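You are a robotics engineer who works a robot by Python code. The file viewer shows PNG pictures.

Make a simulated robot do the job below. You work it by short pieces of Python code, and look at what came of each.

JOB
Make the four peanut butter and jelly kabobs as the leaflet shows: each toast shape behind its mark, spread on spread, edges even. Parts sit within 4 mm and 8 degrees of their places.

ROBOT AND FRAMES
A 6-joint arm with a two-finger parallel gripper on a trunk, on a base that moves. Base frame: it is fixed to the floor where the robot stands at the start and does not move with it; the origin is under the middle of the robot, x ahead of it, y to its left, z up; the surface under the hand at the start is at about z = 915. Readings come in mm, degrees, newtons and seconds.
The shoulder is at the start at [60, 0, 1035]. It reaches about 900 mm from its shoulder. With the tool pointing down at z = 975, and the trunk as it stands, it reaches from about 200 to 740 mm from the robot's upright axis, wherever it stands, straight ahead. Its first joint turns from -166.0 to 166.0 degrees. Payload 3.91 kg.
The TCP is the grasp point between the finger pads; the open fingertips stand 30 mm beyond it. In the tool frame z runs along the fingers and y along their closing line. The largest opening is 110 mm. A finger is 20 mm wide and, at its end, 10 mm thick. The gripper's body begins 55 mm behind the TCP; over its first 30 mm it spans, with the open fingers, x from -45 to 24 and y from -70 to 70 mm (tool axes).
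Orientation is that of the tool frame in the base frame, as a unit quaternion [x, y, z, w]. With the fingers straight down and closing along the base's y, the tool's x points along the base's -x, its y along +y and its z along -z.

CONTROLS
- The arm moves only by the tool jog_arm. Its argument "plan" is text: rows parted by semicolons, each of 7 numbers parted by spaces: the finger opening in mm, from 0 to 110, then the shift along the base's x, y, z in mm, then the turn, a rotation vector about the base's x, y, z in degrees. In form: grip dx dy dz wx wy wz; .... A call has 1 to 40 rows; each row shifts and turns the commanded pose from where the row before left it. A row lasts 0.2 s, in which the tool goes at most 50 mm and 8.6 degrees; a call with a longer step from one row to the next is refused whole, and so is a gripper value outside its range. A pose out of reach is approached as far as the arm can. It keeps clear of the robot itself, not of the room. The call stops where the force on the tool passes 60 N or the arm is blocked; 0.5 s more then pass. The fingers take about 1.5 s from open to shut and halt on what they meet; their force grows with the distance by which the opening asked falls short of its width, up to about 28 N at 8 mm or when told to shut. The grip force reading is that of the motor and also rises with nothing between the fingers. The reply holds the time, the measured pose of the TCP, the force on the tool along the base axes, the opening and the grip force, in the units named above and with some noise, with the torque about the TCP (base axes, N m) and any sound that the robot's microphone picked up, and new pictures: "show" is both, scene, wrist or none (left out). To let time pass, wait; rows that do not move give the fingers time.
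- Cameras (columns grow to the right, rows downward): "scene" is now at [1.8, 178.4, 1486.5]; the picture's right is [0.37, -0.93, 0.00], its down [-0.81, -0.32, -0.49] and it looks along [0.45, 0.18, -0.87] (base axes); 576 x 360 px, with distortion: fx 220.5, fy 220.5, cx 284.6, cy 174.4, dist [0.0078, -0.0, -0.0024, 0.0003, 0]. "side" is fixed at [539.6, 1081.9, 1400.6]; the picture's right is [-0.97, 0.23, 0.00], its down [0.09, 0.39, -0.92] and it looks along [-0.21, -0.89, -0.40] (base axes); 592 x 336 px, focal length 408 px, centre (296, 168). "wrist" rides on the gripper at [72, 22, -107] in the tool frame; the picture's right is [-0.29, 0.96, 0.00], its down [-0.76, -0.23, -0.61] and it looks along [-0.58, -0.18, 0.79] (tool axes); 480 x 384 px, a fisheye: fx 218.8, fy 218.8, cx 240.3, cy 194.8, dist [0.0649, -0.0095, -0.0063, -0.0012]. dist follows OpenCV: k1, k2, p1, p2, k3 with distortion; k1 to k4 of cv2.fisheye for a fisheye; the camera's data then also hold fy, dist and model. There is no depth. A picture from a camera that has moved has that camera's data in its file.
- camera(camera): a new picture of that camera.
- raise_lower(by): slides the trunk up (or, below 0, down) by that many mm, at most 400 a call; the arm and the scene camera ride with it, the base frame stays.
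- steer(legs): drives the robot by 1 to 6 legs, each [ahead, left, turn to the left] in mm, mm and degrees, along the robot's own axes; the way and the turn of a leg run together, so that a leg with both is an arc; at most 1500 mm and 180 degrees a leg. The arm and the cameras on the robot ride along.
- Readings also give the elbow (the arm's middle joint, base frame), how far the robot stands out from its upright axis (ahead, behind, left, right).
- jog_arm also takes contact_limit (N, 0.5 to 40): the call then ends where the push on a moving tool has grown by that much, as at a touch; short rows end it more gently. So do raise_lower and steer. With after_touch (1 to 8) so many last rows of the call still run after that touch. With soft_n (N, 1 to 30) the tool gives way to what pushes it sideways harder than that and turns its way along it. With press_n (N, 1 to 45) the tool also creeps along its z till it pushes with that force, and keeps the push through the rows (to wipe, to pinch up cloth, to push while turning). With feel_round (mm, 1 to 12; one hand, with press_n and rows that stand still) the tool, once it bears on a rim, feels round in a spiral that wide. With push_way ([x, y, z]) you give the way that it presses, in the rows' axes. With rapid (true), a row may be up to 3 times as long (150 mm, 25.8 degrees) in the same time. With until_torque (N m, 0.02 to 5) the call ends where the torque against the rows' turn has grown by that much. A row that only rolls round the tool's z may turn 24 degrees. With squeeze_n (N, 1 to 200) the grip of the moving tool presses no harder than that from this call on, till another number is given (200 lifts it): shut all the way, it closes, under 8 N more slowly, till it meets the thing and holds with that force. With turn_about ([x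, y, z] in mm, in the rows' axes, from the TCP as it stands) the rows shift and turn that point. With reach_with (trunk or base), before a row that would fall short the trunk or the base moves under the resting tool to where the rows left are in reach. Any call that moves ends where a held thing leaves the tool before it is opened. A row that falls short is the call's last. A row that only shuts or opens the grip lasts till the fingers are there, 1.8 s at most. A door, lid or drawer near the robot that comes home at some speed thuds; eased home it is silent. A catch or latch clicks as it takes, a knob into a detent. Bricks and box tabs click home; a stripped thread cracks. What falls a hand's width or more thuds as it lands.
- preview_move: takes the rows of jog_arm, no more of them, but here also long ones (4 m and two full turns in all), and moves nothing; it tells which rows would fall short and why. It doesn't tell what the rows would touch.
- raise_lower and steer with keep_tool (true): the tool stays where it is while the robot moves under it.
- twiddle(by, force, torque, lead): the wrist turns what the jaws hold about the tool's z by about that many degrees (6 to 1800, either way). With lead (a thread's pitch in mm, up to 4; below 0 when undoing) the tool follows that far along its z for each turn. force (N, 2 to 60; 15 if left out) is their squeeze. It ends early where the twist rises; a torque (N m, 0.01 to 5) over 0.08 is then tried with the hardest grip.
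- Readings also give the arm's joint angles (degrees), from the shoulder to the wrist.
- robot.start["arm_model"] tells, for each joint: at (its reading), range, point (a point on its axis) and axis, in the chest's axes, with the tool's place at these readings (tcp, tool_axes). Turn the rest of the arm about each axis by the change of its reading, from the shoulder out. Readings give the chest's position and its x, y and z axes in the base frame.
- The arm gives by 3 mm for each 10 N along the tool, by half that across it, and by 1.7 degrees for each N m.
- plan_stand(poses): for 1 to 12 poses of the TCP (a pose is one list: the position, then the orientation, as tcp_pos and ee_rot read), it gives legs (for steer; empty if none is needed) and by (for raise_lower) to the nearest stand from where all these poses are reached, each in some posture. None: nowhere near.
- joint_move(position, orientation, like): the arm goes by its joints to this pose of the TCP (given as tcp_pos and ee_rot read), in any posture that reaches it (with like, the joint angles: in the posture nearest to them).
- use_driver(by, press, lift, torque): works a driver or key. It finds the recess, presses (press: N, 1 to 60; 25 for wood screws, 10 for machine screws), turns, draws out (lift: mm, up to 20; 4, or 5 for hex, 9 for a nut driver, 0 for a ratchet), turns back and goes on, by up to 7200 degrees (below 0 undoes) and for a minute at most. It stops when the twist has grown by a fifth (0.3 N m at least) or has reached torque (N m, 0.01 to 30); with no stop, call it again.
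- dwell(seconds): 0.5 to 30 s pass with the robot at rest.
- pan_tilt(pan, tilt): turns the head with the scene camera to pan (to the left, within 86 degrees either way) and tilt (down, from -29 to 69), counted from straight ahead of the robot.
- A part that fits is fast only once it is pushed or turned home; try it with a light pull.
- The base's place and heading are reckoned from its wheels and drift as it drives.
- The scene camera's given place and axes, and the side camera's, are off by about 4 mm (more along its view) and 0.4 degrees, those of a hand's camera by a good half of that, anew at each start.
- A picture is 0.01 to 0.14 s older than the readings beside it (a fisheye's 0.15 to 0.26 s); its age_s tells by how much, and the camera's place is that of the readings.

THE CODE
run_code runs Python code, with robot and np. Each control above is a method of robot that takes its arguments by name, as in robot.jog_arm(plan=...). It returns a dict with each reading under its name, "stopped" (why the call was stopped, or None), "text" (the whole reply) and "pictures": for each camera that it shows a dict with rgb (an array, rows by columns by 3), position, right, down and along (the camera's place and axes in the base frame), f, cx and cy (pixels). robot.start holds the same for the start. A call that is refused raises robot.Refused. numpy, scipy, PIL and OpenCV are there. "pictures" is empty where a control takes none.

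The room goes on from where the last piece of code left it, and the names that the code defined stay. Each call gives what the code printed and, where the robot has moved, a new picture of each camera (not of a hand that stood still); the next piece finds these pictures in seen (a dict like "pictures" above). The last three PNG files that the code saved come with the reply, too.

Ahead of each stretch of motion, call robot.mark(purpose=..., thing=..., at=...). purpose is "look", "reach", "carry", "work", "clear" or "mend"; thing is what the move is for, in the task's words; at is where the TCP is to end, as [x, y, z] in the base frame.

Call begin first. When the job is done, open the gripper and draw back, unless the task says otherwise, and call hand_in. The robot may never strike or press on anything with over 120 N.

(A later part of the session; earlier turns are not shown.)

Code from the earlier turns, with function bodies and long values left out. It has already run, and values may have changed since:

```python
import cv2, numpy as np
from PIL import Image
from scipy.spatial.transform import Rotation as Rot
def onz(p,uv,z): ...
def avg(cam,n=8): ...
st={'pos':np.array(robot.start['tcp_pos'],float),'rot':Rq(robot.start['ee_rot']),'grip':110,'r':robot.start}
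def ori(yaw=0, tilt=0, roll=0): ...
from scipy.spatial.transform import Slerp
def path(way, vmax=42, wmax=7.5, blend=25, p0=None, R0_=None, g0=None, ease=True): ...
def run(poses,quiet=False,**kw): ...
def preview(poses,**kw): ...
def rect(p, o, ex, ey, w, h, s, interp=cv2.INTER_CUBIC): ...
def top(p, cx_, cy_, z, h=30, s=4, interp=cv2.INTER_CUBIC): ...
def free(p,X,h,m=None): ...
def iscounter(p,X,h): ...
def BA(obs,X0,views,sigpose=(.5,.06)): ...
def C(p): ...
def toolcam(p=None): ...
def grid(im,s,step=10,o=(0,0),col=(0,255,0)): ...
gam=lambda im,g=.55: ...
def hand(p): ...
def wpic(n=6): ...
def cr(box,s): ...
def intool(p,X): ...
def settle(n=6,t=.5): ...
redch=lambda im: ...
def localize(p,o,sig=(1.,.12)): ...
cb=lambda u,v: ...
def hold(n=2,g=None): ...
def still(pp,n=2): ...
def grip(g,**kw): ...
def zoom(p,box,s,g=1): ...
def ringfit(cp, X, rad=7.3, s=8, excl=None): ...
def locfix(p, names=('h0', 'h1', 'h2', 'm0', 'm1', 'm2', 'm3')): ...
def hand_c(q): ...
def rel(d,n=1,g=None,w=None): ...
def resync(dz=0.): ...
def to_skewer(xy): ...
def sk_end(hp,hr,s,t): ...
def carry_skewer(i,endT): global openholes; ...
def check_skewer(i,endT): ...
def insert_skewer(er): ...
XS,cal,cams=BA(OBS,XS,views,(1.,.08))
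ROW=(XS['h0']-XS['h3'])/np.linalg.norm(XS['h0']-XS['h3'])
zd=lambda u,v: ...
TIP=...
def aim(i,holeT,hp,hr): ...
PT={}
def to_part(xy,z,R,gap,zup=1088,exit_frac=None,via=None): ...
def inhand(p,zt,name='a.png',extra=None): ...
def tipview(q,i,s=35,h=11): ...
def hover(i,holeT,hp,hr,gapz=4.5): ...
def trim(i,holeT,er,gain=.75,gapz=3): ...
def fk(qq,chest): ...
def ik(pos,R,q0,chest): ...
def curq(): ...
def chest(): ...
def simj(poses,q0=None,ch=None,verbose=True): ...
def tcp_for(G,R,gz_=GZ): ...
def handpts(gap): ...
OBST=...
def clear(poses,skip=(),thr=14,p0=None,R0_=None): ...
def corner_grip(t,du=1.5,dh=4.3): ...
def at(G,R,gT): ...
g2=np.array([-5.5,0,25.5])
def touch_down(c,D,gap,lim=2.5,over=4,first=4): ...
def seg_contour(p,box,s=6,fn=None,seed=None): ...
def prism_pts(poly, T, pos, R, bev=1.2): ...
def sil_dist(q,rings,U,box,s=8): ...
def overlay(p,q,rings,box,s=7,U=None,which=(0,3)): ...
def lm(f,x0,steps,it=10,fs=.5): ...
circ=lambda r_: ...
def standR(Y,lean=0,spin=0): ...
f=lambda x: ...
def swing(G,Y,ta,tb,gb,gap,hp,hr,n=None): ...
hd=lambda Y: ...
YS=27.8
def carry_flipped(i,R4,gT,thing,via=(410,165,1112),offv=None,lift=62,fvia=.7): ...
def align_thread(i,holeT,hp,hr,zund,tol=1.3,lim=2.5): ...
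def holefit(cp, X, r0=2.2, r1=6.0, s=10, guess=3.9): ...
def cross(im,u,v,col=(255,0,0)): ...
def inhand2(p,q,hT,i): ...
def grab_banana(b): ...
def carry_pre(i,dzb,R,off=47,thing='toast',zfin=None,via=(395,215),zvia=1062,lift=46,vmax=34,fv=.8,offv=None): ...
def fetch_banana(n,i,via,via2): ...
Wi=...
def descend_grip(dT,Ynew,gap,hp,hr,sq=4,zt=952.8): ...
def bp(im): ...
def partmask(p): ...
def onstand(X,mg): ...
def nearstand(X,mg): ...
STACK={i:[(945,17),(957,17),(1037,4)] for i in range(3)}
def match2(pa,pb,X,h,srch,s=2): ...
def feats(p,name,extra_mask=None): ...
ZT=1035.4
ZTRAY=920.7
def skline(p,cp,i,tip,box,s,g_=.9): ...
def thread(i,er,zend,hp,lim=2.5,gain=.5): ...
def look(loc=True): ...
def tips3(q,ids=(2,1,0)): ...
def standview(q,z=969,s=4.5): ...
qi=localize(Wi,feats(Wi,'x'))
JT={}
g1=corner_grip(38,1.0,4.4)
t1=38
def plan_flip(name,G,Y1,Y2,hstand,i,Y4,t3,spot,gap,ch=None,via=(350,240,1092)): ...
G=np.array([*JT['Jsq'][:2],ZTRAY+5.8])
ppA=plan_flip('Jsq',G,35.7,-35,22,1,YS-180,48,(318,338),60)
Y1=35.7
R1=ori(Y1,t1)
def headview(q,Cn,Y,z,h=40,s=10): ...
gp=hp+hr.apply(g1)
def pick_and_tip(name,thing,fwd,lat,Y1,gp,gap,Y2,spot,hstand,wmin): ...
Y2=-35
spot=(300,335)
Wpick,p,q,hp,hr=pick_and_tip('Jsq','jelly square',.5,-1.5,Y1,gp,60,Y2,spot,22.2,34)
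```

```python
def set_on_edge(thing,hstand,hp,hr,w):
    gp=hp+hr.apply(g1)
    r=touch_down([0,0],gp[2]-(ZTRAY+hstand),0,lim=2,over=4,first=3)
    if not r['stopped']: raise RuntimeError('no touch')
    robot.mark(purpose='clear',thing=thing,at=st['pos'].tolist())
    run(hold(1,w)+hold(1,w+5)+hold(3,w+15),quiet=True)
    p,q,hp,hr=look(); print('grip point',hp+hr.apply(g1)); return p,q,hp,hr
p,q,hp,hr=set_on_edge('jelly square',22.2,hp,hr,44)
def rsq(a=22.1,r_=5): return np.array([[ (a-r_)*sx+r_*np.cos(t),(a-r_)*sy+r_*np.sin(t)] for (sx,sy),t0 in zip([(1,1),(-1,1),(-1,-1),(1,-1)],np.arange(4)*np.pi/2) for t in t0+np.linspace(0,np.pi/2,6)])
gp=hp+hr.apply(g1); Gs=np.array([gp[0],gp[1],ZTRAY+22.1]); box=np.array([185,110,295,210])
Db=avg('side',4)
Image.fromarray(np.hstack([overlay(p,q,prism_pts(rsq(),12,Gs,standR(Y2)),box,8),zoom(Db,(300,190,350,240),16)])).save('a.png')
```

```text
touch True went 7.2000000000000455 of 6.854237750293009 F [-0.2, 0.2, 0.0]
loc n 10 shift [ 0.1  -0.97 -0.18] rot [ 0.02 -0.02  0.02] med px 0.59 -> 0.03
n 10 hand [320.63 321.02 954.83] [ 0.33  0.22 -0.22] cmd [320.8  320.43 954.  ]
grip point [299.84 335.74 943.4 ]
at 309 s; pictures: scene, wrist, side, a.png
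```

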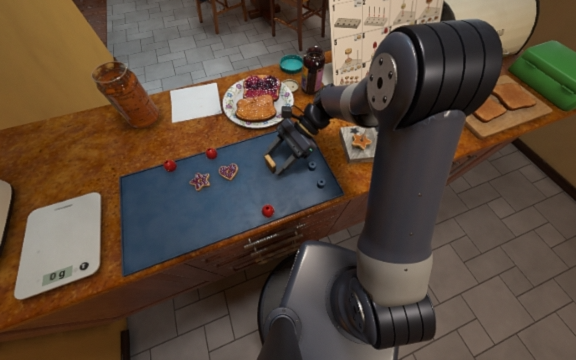

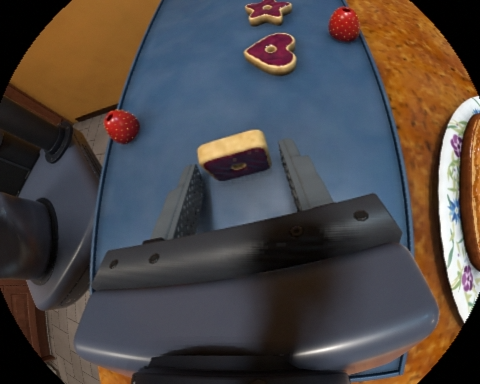

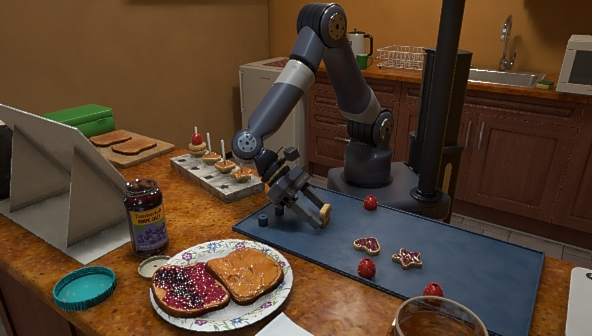

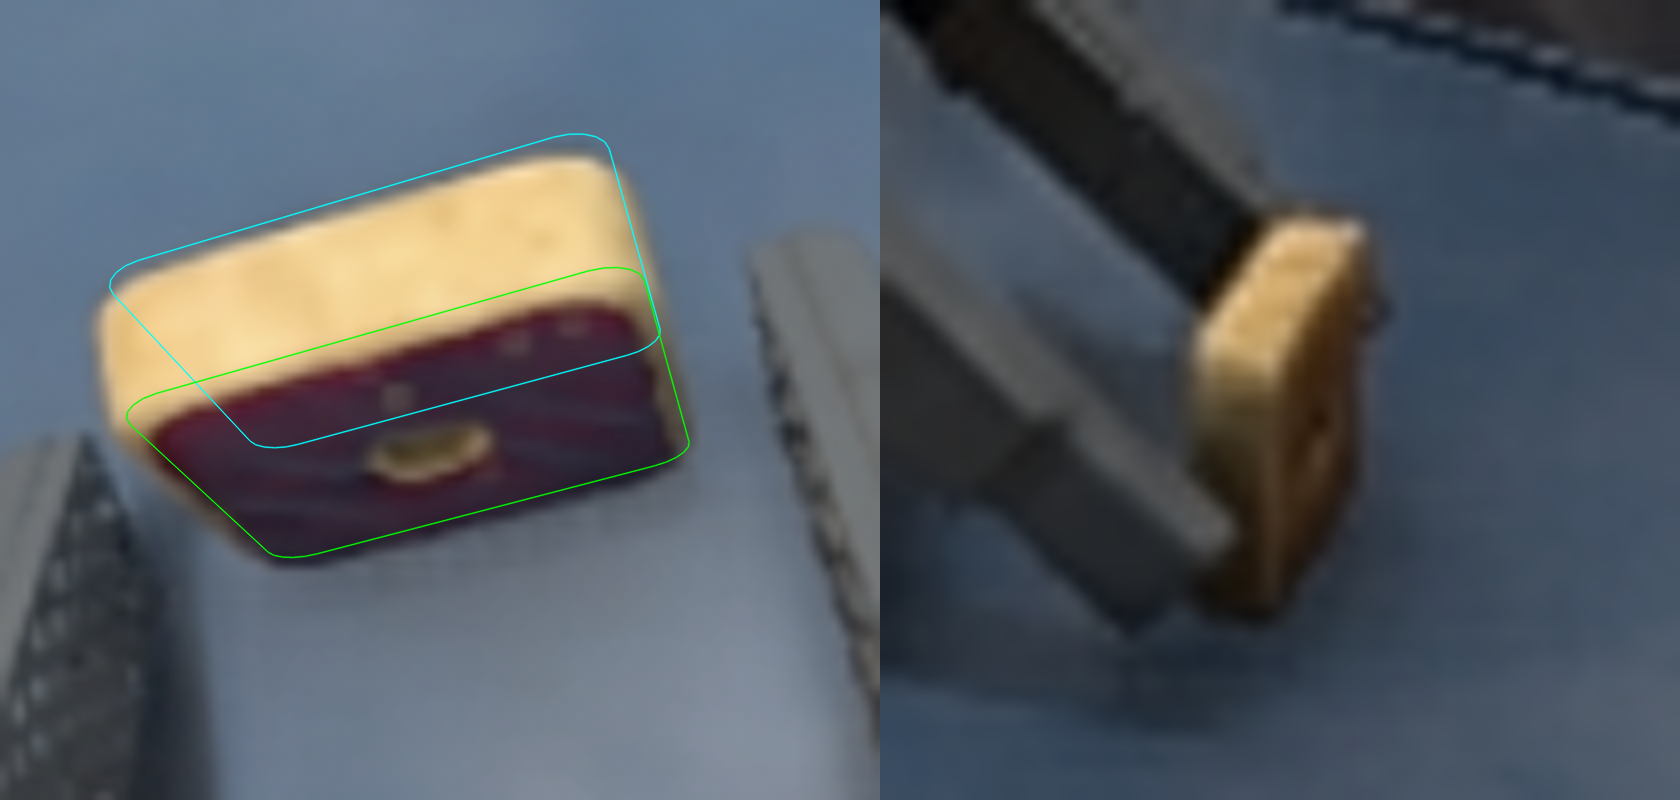

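```python
hole=onz(q,[cr((185,110),8)(430,453)],ZTRAY+22.1)[0]; Gs=hole-hd(Y2)*6; print(hole,Gs)
t3=48; g2=np.array([-5.3,0,25.2])
ppC=swing(Gs,Y2,t1-90,t3,g2,61,hp,hr); simj(ppC); clear(ppC)
robot.mark(purpose='reach',thing='jelly square',at=ppC[-1][0].tolist())
run(still(ppC,3)); p,q,hp,hr=look(); print('toast in tool',hr.inv().apply(Gs-hp),'want',g2)
Db=avg('side',4)
Image.fromarray(np.hstack([overlay(p,q,prism_pts(rsq(),12,Gs,standR(Y2)),np.array([185,115,295,215]),8,which=(1,2)),zoom(Db,(300,190,350,240),16)])).save('a.png')
```

```text
[305.98 330.78 942.8 ] [301.07 334.22 942.8 ]
 end [-77.  40.  91. -45.  77. 134.] min [-77.  27.  90. -45.  59.  43.] max [-30.  42.  94.  47.  81. 134.] maxstep [4. 3. 1. 9. 5. 9.] 
 clear {'tray_body': (29.3,), 'tray_finger': (7.1,)}
t 312.2 pos [280.8, 346.3, 956.7] F [1.0, 0.9, -0.4] T [-0.02, -0.01, 0.0] gap 61.0 gf 0.1 stop None J [-77.5, 39.0, 0.0, 91.6, -44.9, 76.9, 133.9]
  | mean force: [-0.17, -0.01, 0.3]
  | joints allow a turn about the tool's z of: [30.0, -300.0]
  err [-2.11 -0.4   1.39] [0.22 0.12 0.56]
n 0 hand [282.02 346.91 956.65] [0.22 0.11 0.43] cmd [282.91 346.7  955.31]
toast in tool [-5.12  0.33 26.26] want [-5.3  0.  25.2]
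at 312 s; pictures: scene, wrist, side, a.png
```

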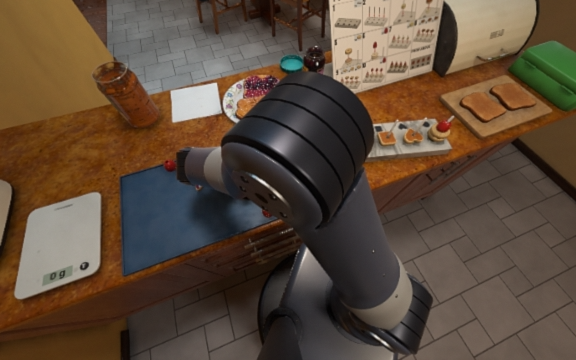

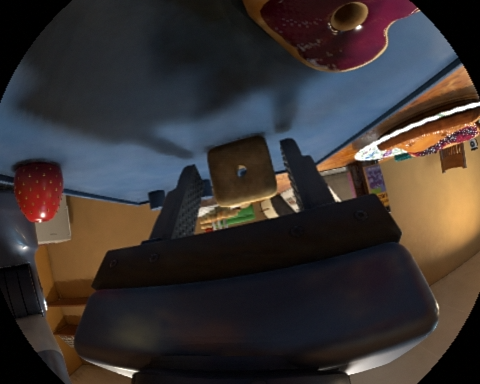

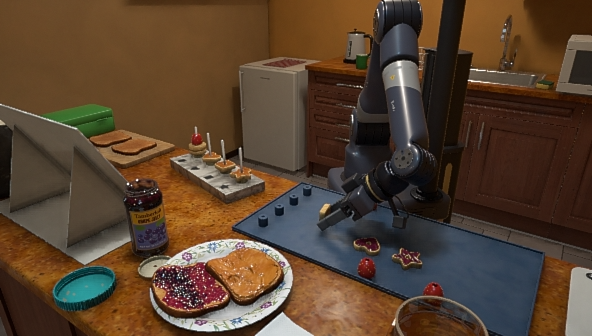

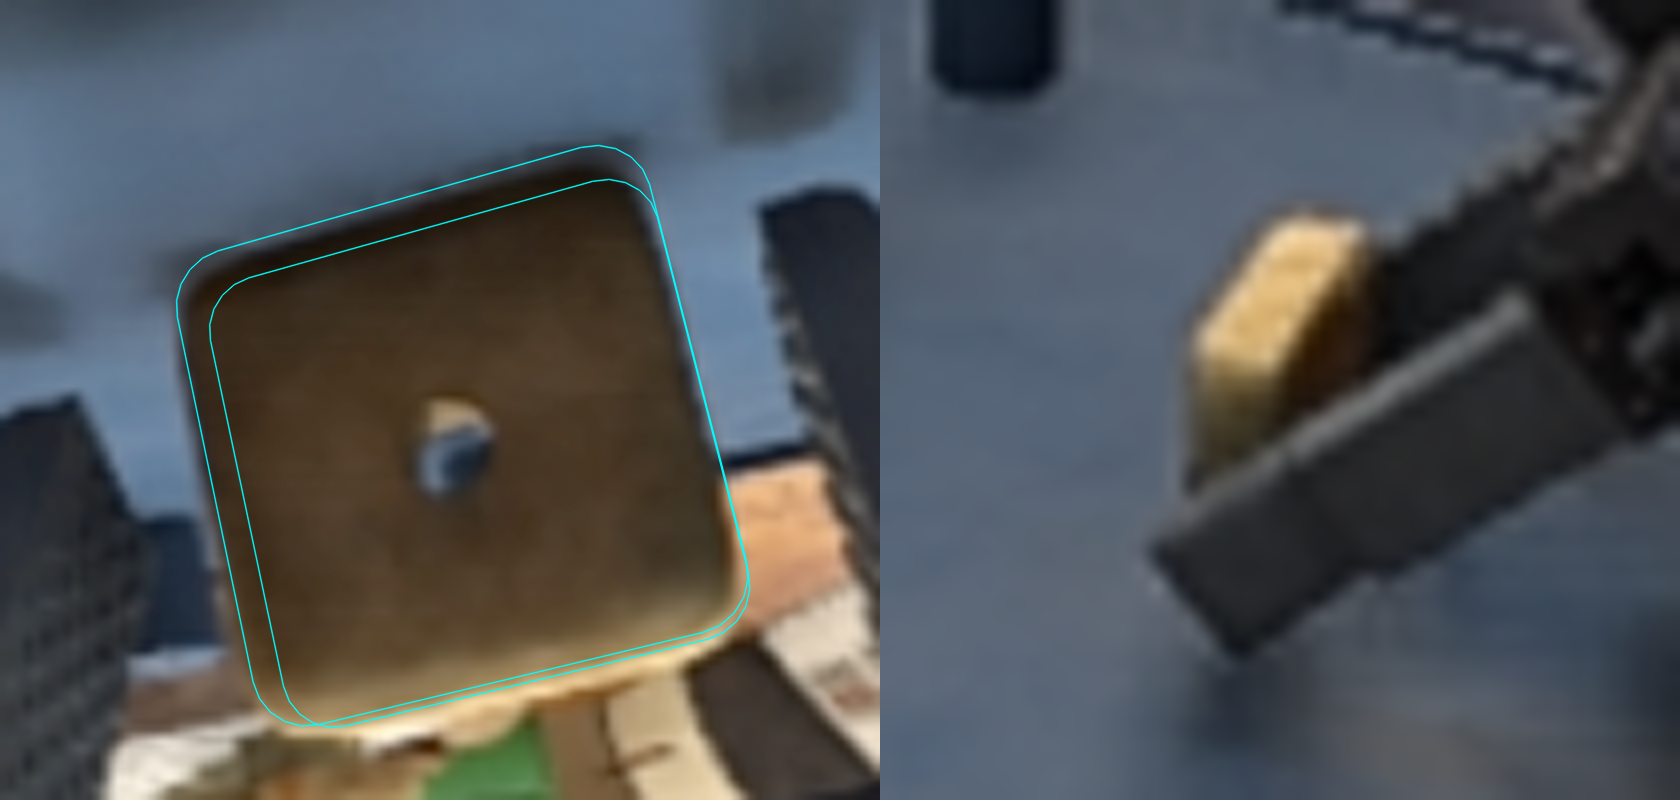

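```python
def regrip_and_carry(i,thing,Y4,t3,gT,wmin,offv=None,via=(400,185,1112),sq=3.5,fvia=.75):
    run(hold(1,0)+hold(2,0),squeeze_n=sq); pk=wpic()
    if pk['gap']<wmin: Image.fromarray(zoom(pk,(185,110,295,220),7,.8)).save('a.png'); raise RuntimeError('bad grip')
    R4=ori(Y4,t3-90); offv=-hd(YS)*34+ROW*16 if offv is None else offv
    a3=st['pos'].copy(); R3=st['rot']; a4=at(np.array([*TIP[i][:2],1052.])+offv,R4,gT)
    way=[(a3+[0,0,62],R3,0),(np.array(via,float),Slerp([0,1],Rot.concatenate([R3,R4]))(fvia),0),(a4+offv/np.linalg.norm(offv)*12+ROW*22+[0,0,16],R4,0),(a4,R4,0)]
    pp=[(a3+[0,0,5],R3,0)]+path(way,blend=24,vmax=34); simj(pp); clear(pp); r=preview(pp)
    if 'every row' not in r['text']: raise RuntimeError('reach')
    robot.mark(purpose='carry',thing=thing,at=at([*XS['h%d'%i][:2],975],R4,gT).tolist())
    r=run(still(pp,3))
    if r['stopped']: raise RuntimeError(r['stopped'])
    p,q,hp,hr=look(); G=hp+hr.apply(gT); print('toast',G)
    Image.fromarray(np.hstack([cross(headview(q,G,YS,G[2]+6),400,400),np.vstack([cross(tipview(q,i),385,385),np.zeros((30,770,3),np.uint8)])])).save('a.png')
    return p,q,hp,hr,G
gT=np.array([-6.2,-.4,25.2])
p,q,hp,hr,G=regrip_and_carry(1,'jelly square',YS-180,t3,gT,33)
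```

```text
t 314.2 pos [280.5, 346.4, 956.3] F [0.6, -0.2, 0.5] T [-0.01, -0.03, 0.01] gap 39.8 gf 3.8 stop None J [-77.5, 39.2, 0.0, 91.4, -44.9, 77.1, 133.8]
  | mean force: [0.19, -0.01, 0.18]
  | joints allow a turn about the tool's z of: [30.0, -300.0]
  err [-2.41 -0.3   0.99] [-0.13  0.07  0.41]
 end [  5.   2. 114.  40.  34. 119.] min [-78.  -4.  89. -45.  34. 119.] max [  5.  39. 115.  40.  82. 160.] maxstep [ 8.  3.  3. 12.  4.  9.] 
 clear {'tray_body': (30.6,), 'tray_finger': (8.4,)}
every row is in reach
t 319.7 pos [452.7, 39.1, 1078.2] F [0.3, 0.1, -0.5] T [-0.01, -0.05, -0.02] gap 39.6 gf 3.3 stop None J [5.2, 1.6, 0.0, 113.6, 39.6, 34.3, 119.6]
  | mean force: [0.31, 0.31, -0.33]
  | joints allow a turn about the tool's z of: [50.0, -290.0]
  err [-0.12  0.95  3.32] [-0.49 -0.14  0.02]
loc n 70 shift [-0.66  0.03  0.03] rot [ 0.02 -0.09 -0.17] med px 0.81 -> 0.05
n 70 hand [ 454.32   37.66 1077.49] [-0.39 -0.24  0.01] cmd [ 452.82   38.15 1074.88]
toast [ 465.07   43.57 1054.61]
at 320 s; pictures: scene, wrist, side, a.png
```

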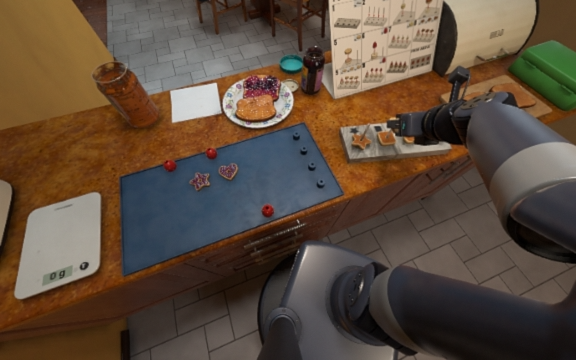

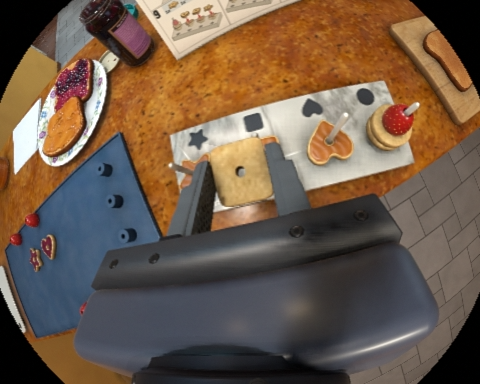

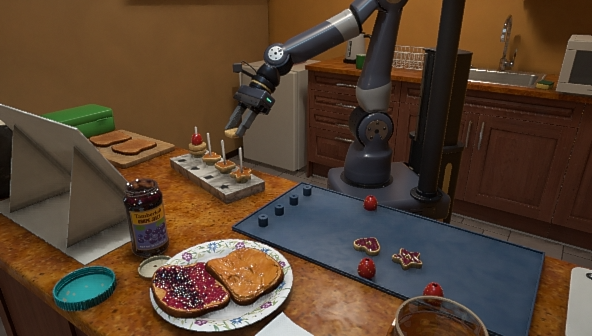

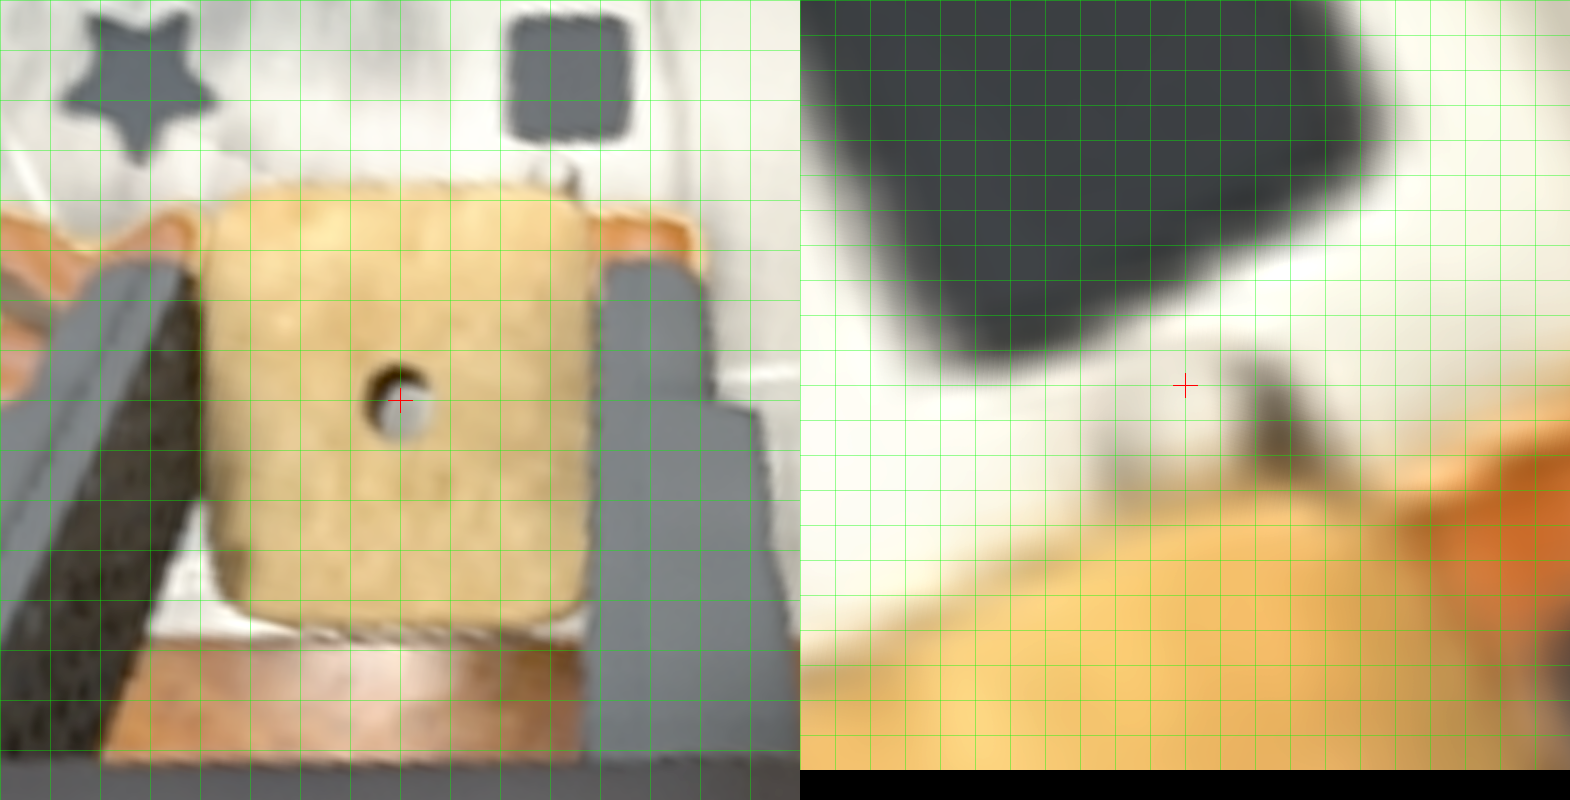

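```python
TIP[1]=TIP[1]+[-.4,0,0]; holeT=hr.inv().apply(G-[0,0,6]-hd(YS)*.2+ROW*.2-hp)
p,q,hp,hr,ok=align_thread(1,holeT,hp,hr,968.3,tol=1.4)
G=hp+hr.apply(gT); Db=avg('side',4)
Image.fromarray(np.hstack([headview(q,XS['h1'],YS,G[2]+6),zoom(Db,(200,135,250,185),16)])).save('a.png')
```

```text
tip - hole [ 35.82   2.28 -13.21]
loc n 64 shift [ 1.42 -0.91 -0.16] rot [ 0.09 -0.04 -0.08] med px 1.11 -> 0.06
n 64 hand [ 489.71   40.09 1069.38] [-0.4  -0.23 -0.01] cmd [ 488.63   40.43 1066.16]
tip - hole [ 0.42 -0.15 -5.11]
t 325.6 pos [482.8, 39.1, 999.9] F [-0.7, -0.3, 0.0] T [0.0, 0.0, -0.02] gap 39.6 gf 2.3 stop stopped in row 19: the force on the tool changed by as much as was asked; the commanded pose now lies on the row's line, as far along as the tool got J [4.5, 15.2, 0.0, 115.5, 61.1, 23.7, 95.6]
  | joints allow a turn about the tool's z of: [70.0, -270.0]
  | stopped in row 19: the force on the tool changed by as much as was asked; the commanded pose now lies on the row's line, as far along as the tool got
  err [0. 0. 0.] [0. 0. 0.]
loc n 55 shift [ 1.01 -0.04  1.75] rot [ 0.08 -0.07 -0.06] med px 1.77 -> 0.06
n 55 hand [ 485.12   39.94 1000.72] [-0.36 -0.25  0.01] cmd [484.35  39.86 999.9 ]
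underside at [495.61  45.96 971.85] wanted z 968.3
at 326 s; pictures: scene, wrist, side, a.png
```

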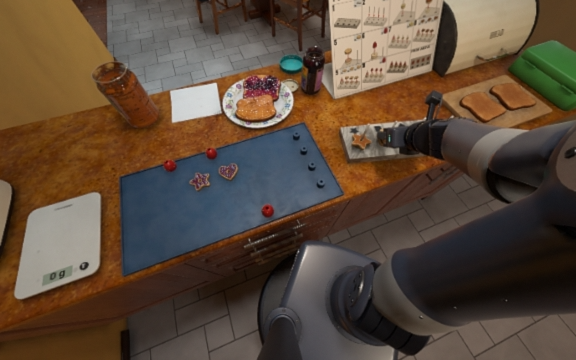

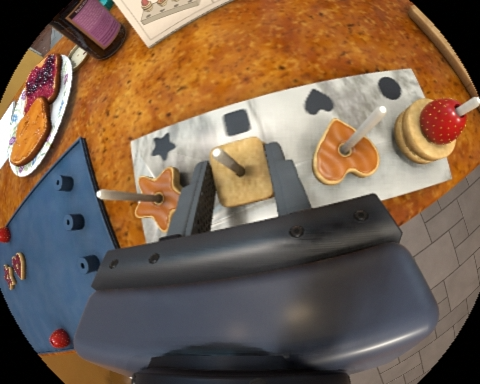

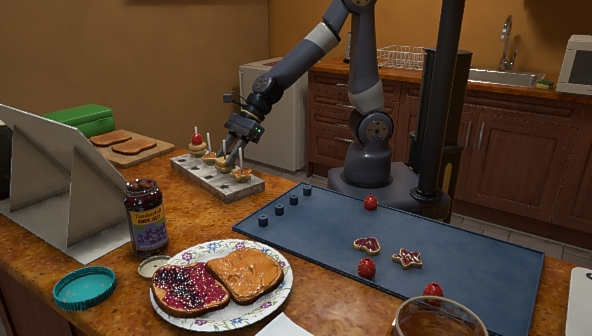

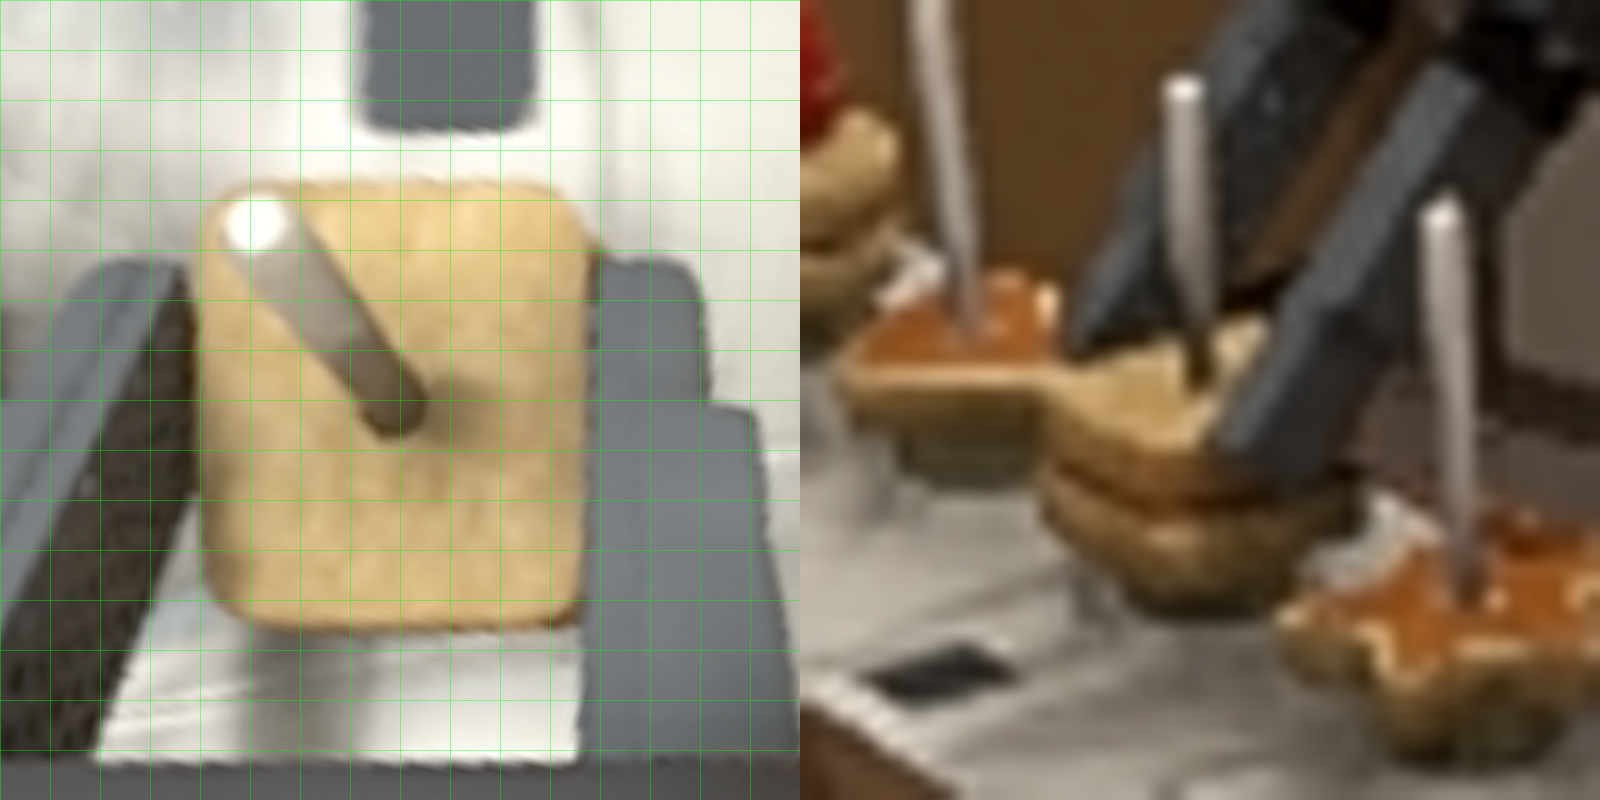

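```python
robot.mark(purpose='clear',thing='jelly square',at=(st['pos']+[0,0,90]).tolist())
run(rel([0,0,.8],1,g=47)+[(st['pos']+[0,0,.8],st['rot'],58)]*3,quiet=True)
p,q,hp,hr=look(); Db=avg('side',4)
Image.fromarray(np.hstack([headview(q,XS['h1'],YS,981.3),zoom(Db,(200,135,250,185),16)])).save('a.png')
OBST['st1']=(TIP[1][:2],22,982); STACK[1]=[(945,17),(957,31),(982,31),(1037,6)]; TIP[1]=XS['h1']*[1,1,0]+[0,0,ZT]
Y1=-55.8; G=JT['Jst']-hd(Y1)*7.9; G[2]=ZTRAY+5.8; Y2=-40; t3=52
ppA=plan_flip('Jst',G,Y1,Y2,31.7,0,YS-180,t3,(300,335),70,via=(360,220,1095))
p0=st['pos'].copy(); R1=ori(Y1,t1); a0=at(G,R1,g1)
ppA=path([(p0+[0,0,92],st['rot'],58),(np.array([360,230,1090]),ori(-105,-8),70),(a0+[0,0,72],R1,70),(a0+[0,0,14],R1,70)],blend=18,vmax=42,wmax=8)
print(len(ppA)); simj(ppA); clear(ppA,skip=('Jst',)); r=preview(ppA)
```

```text
loc n 55 shift [ 0.25 -0.47 -0.18] rot [ 0.01 -0.06 -0.11] med px 0.12 -> 0.06
n 55 hand [ 485.1    38.91 1000.75] [ 0.04 -0.    0.02] cmd [ 484.35   39.86 1000.7 ]
 end [-86.  61.  43. -23. 106. 141.] min [-86.   1.  41. -24.  24.  96.] max [  5.  61. 115.  61. 111. 157.] maxstep [ 7.  7. 11. 11.  7. 13.] 
 clear {'st0': (11.7, 'finger'), 'st1': (5.2, 'finger'), 'tray_body': (62.4,)}
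 end [-29.  40.  92.  49.  78.  46.] min [-86.  28.  41. -24.  67.  46.] max [-29.  61.  92.  49. 110. 141.] maxstep [ 5.  6.  8.  8.  8. 10.] 
 clear {'tray_body': (40.9,), 'tray_finger': (6.4,)}
 end [-78.  43.  87. -45.  84. 136.] min [-78.  27.  87. -45.  60.  46.] max [-29.  43.  94.  49.  84. 136.] maxstep [4. 4. 1. 9. 5. 9.] 
 clear {'tray_body': (28.8,)}
 end [-10.  12. 118.  39.  17. 128.] min [-78.   0.  85. -45.  17. 128.] max [-10.  43. 118.  39.  89. 165.] maxstep [ 6.  4.  3.  8.  5. 11.] 
 clear {'tray_body': (33.9,)}
21
 end [-86.  61.  43. -23. 106. 141.] min [-86.   4.  40. -24.  24.  96.] max [  5.  61. 115.  61. 111. 150.] maxstep [ 8.  8. 10. 11.  7. 13.] 
 clear {'st0': (11.7, 'finger'), 'st1': (5.2, 'finger'), 'tray_body': (62.4,)}
every row is in reach
at 327 s; pictures: scene, wrist, side, a.png
```

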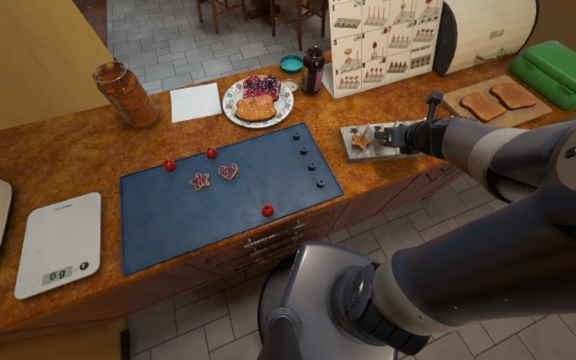

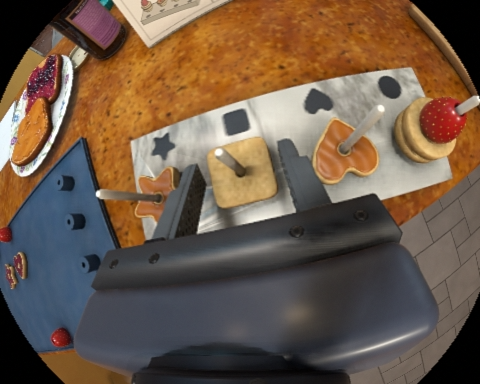

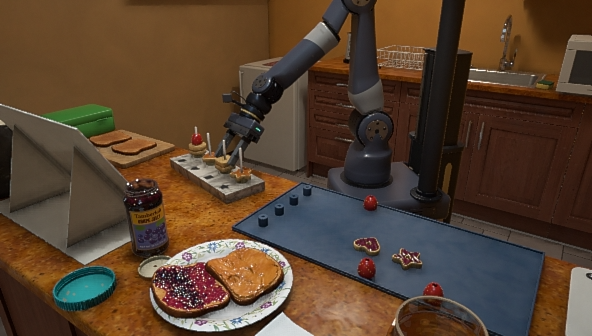

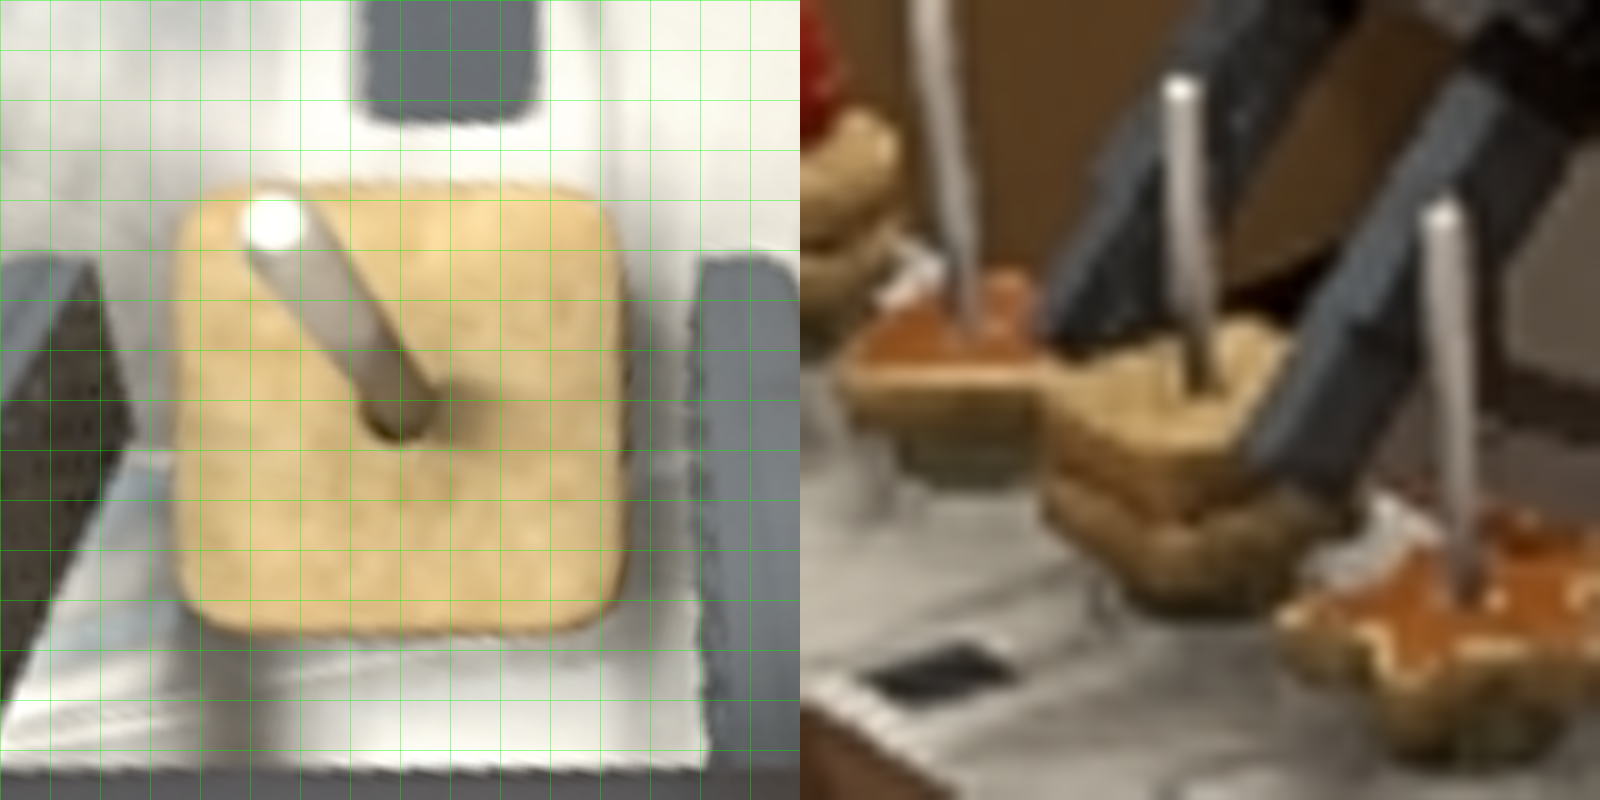

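```python
Image.fromarray(tips3(q)).save('b.png'); Wsq=p; qsq=q
robot.mark(purpose='reach',thing='jelly star',at=a0.tolist())
run(still(ppA,3)); p,q,hp,hr=look(); gp=hp+hr.apply(g1); print('grip point',gp,'want',G)
pad=lambda im,h: np.vstack([im,np.zeros((h-im.shape[0],im.shape[1],3),np.uint8)])
Image.fromarray(np.hstack([cross(headview(q,gp,Y1,932.8),400,400),pad(zoom(p,(172,95,305,228),6,.8),800)])).save('a.png')
```

```text
t 331.9 pos [172.3, 515.3, 964.2] F [0.3, -0.8, 0.5] T [0.0, -0.03, -0.03] gap 69.5 gf 0.1 stop None J [-86.1, 60.2, 0.0, 44.6, -23.2, 105.2, 141.6]
  | mean force: [-0.01, -0.19, -0.11]
  | joints allow a turn about the tool's z of: [30.0, -310.0]
  err [-1.75 -0.42 -1.7 ] [0.16 0.19 0.32]
loc n 10 shift [-0.12  1.24 -0.85] rot [-0.03  0.04  0.02] med px 1.36 -> 0.1
n 10 hand [174.15 516.34 962.32] [0.16 0.08 0.32] cmd [174.05 515.72 965.9 ]
grip point [180.68 506.86 936.89] want [180.56 506.13 926.5 ]
at 332 s; pictures: scene, wrist, side, b.png, a.png
```

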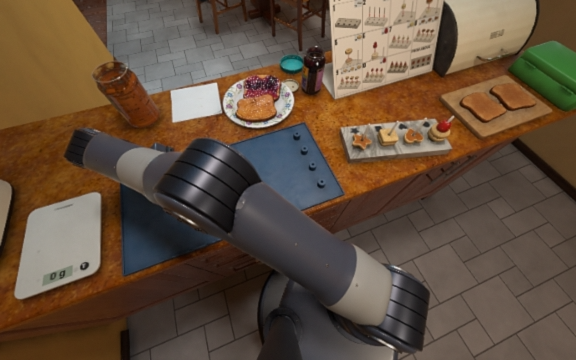

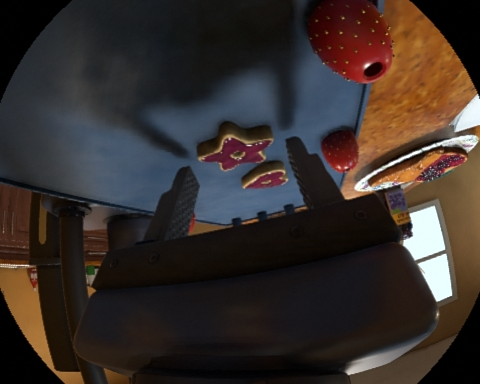

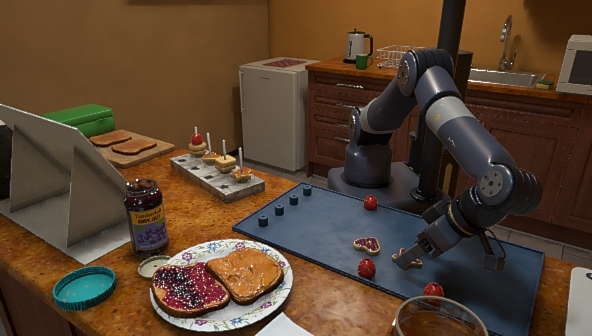

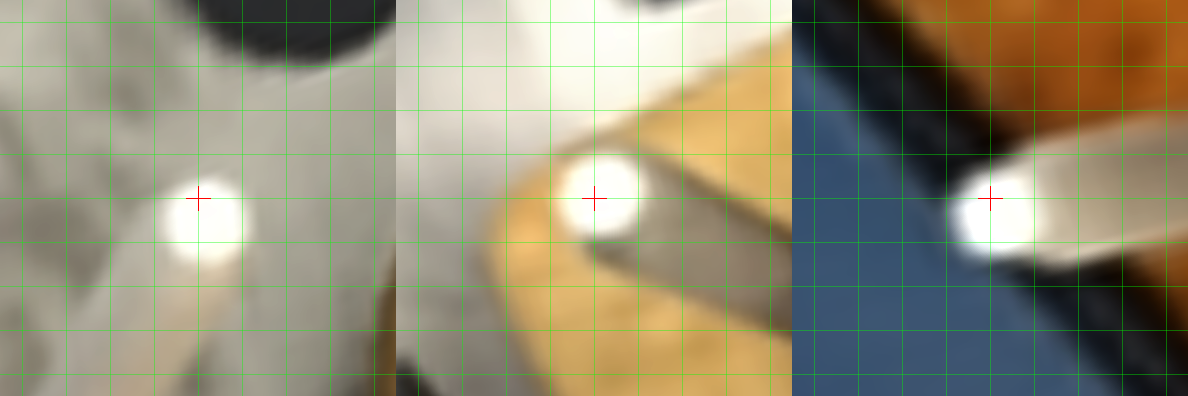

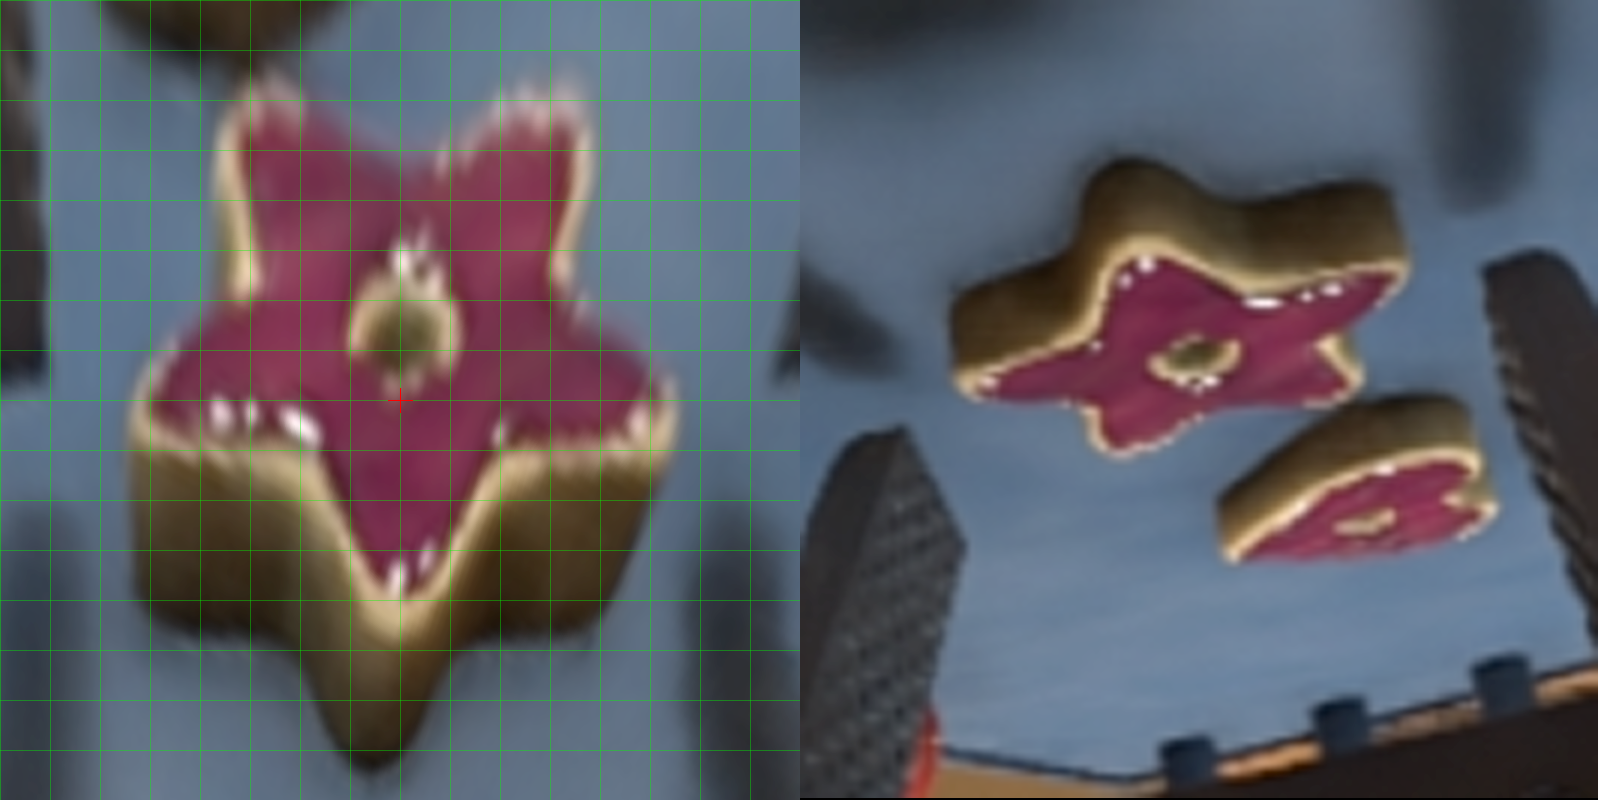

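```python
TIP[0]=TIP[0]+[-.7,-.3,0]; TIP[2]=TIP[2]+[-1,-.4,0]
Wpick,p,q,hp,hr=pick_and_tip('Jst','jelly star',-.2,-.3,Y1,gp,70,Y2,(300,335),31.7,44)
```

```text
touch True went 12.900000000000091 of 11.791770056555265 F [-1.1, -0.6, -0.2]
t 337.3 pos [172.3, 517.4, 951.7] F [-0.5, 0.1, 0.5] T [0.01, 0.01, -0.01] gap 51.9 gf 1.8 stop None J [-86.2, 61.4, 0.0, 44.4, -23.0, 104.4, 142.0]
  | mean force: [0.04, 0.02, 0.7]
  | joints allow a turn about the tool's z of: [30.0, -310.0]
  err [-1.38  1.68 -0.8 ] [0.1  0.22 0.19]
loc n 7 shift [1.03 0.3  0.82] rot [-0.01  0.06  0.05] med px 1.52 -> 0.05
n 7 hand [173.82 517.97 950.63] [0.   0.16 0.3 ] cmd [173.68 515.72 952.5 ]
 clear {'tray_body': (50.3,), 'tray_finger': (3.3,)}
t 341.6 pos [317.9, 318.7, 975.2] F [0.4, 0.2, -0.3] T [-0.01, -0.02, 0.0] gap 50.7 gf 1.9 stop None J [-29.2, 37.6, 0.0, 92.7, 48.9, 79.1, 46.5]
  | mean force: [0.54, -0.32, -0.28]
  | joints allow a turn about the tool's z of: [120.0, -210.0]
  err [-1.56  0.02  1.21] [ 0.15 -0.13 -0.43]
loc n 15 shift [ 0.38 -0.36  0.3 ] rot [ 0.05 -0.01 -0.04] med px 0.26 -> 0.04
n 15 hand [319.19 319.35 974.98] [ 0.32 -0.09 -0.48] cmd [319.46 318.68 973.99]
grip point [299.89 335.91 963.46]
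at 342 s; pictures: scene, wrist, side, a.png
```

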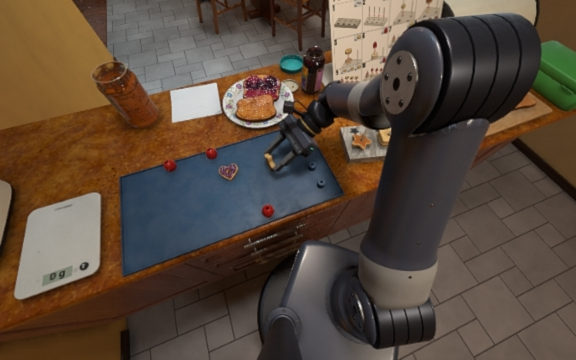

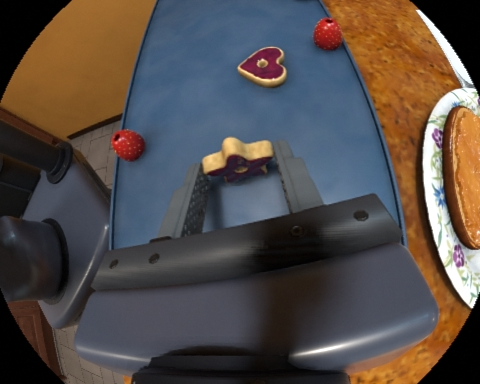

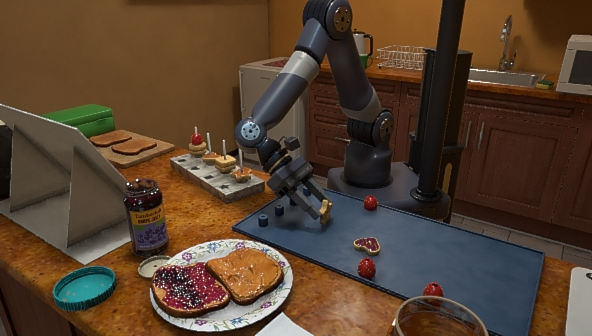

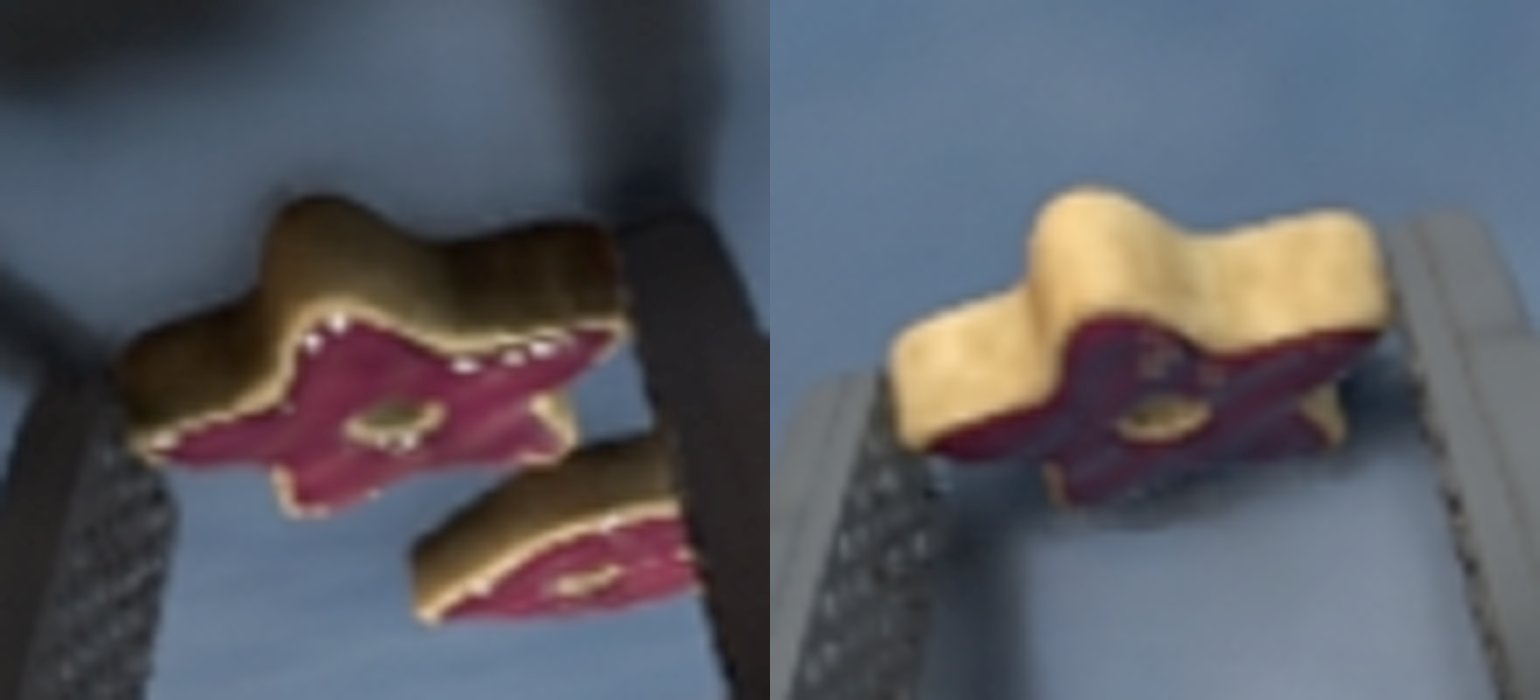

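```python
def set_on_edge(thing,hstand,hp,hr,w):
    gp=hp+hr.apply(g1)
    r=touch_down([0,0],gp[2]-(ZTRAY+hstand),0,lim=1.7,over=3,first=3)
    p,q,hp,hr=look(); gp=hp+hr.apply(g1); print('grip height',gp[2]-ZTRAY)
    if gp[2]-ZTRAY>hstand+2.5: Image.fromarray(zoom(p,(185,110,295,210),7,.8)).save('a.png'); raise RuntimeError('early stop')
    robot.mark(purpose='clear',thing=thing,at=st['pos'].tolist())
    run(hold(1,w)+hold(1,w+5)+hold(3,w+15),quiet=True)
    p,q,hp,hr=look(); print('grip point',hp+hr.apply(g1)); return p,q,hp,hr
p,q,hp,hr=set_on_edge('jelly star',31.7,hp,hr,55)
def star_poly(R_=25.2,rt=3.6,Rin=16.5):
    out=[]
    for k in range(5):
        a=np.pi+k*2*np.pi/5; c=R_*np.array([np.cos(a),np.sin(a)])
        out+=[c+rt*np.array([np.cos(a+t),np.sin(a+t)]) for t in np.radians(np.linspace(-62,62,7))]
        out.append(Rin*np.array([np.cos(a+np.pi/5),np.sin(a+np.pi/5)]))
    return np.array(out)
gp=hp+hr.apply(g1); Hs=np.array([gp[0],gp[1],ZTRAY+24.0]); box=np.array([185,110,295,210]); Db=avg('side',4)
Image.fromarray(np.hstack([overlay(p,q,prism_pts(star_poly(),12,Hs,standR(Y2)),box,8),zoom(Db,(300,190,350,240),16)])).save('a.png')
```

```text
touch True went 10.100000000000023 of 11.057352038917315 F [0.0, 0.4, -0.1]
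loc n 12 shift [ 0.68 -0.68  0.  ] rot [0.05 0.   0.03] med px 0.66 -> 0.04
n 12 hand [319.46 319.35 965.  ] [ 0.29 -0.07 -0.46] cmd [319.46 318.68 965.1 ]
grip height 32.769336776695695
loc n 12 shift [ 1.16 -0.33  0.67] rot [0.05 0.04 0.06] med px 1.3 -> 0.04
n 12 hand [319.21 320.9  964.71] [ 0.11  0.03 -0.44] cmd [319.46 318.68 965.1 ]
grip point [299.88 337.39 953.17]
at 345 s; pictures: scene, wrist, side, a.png
```

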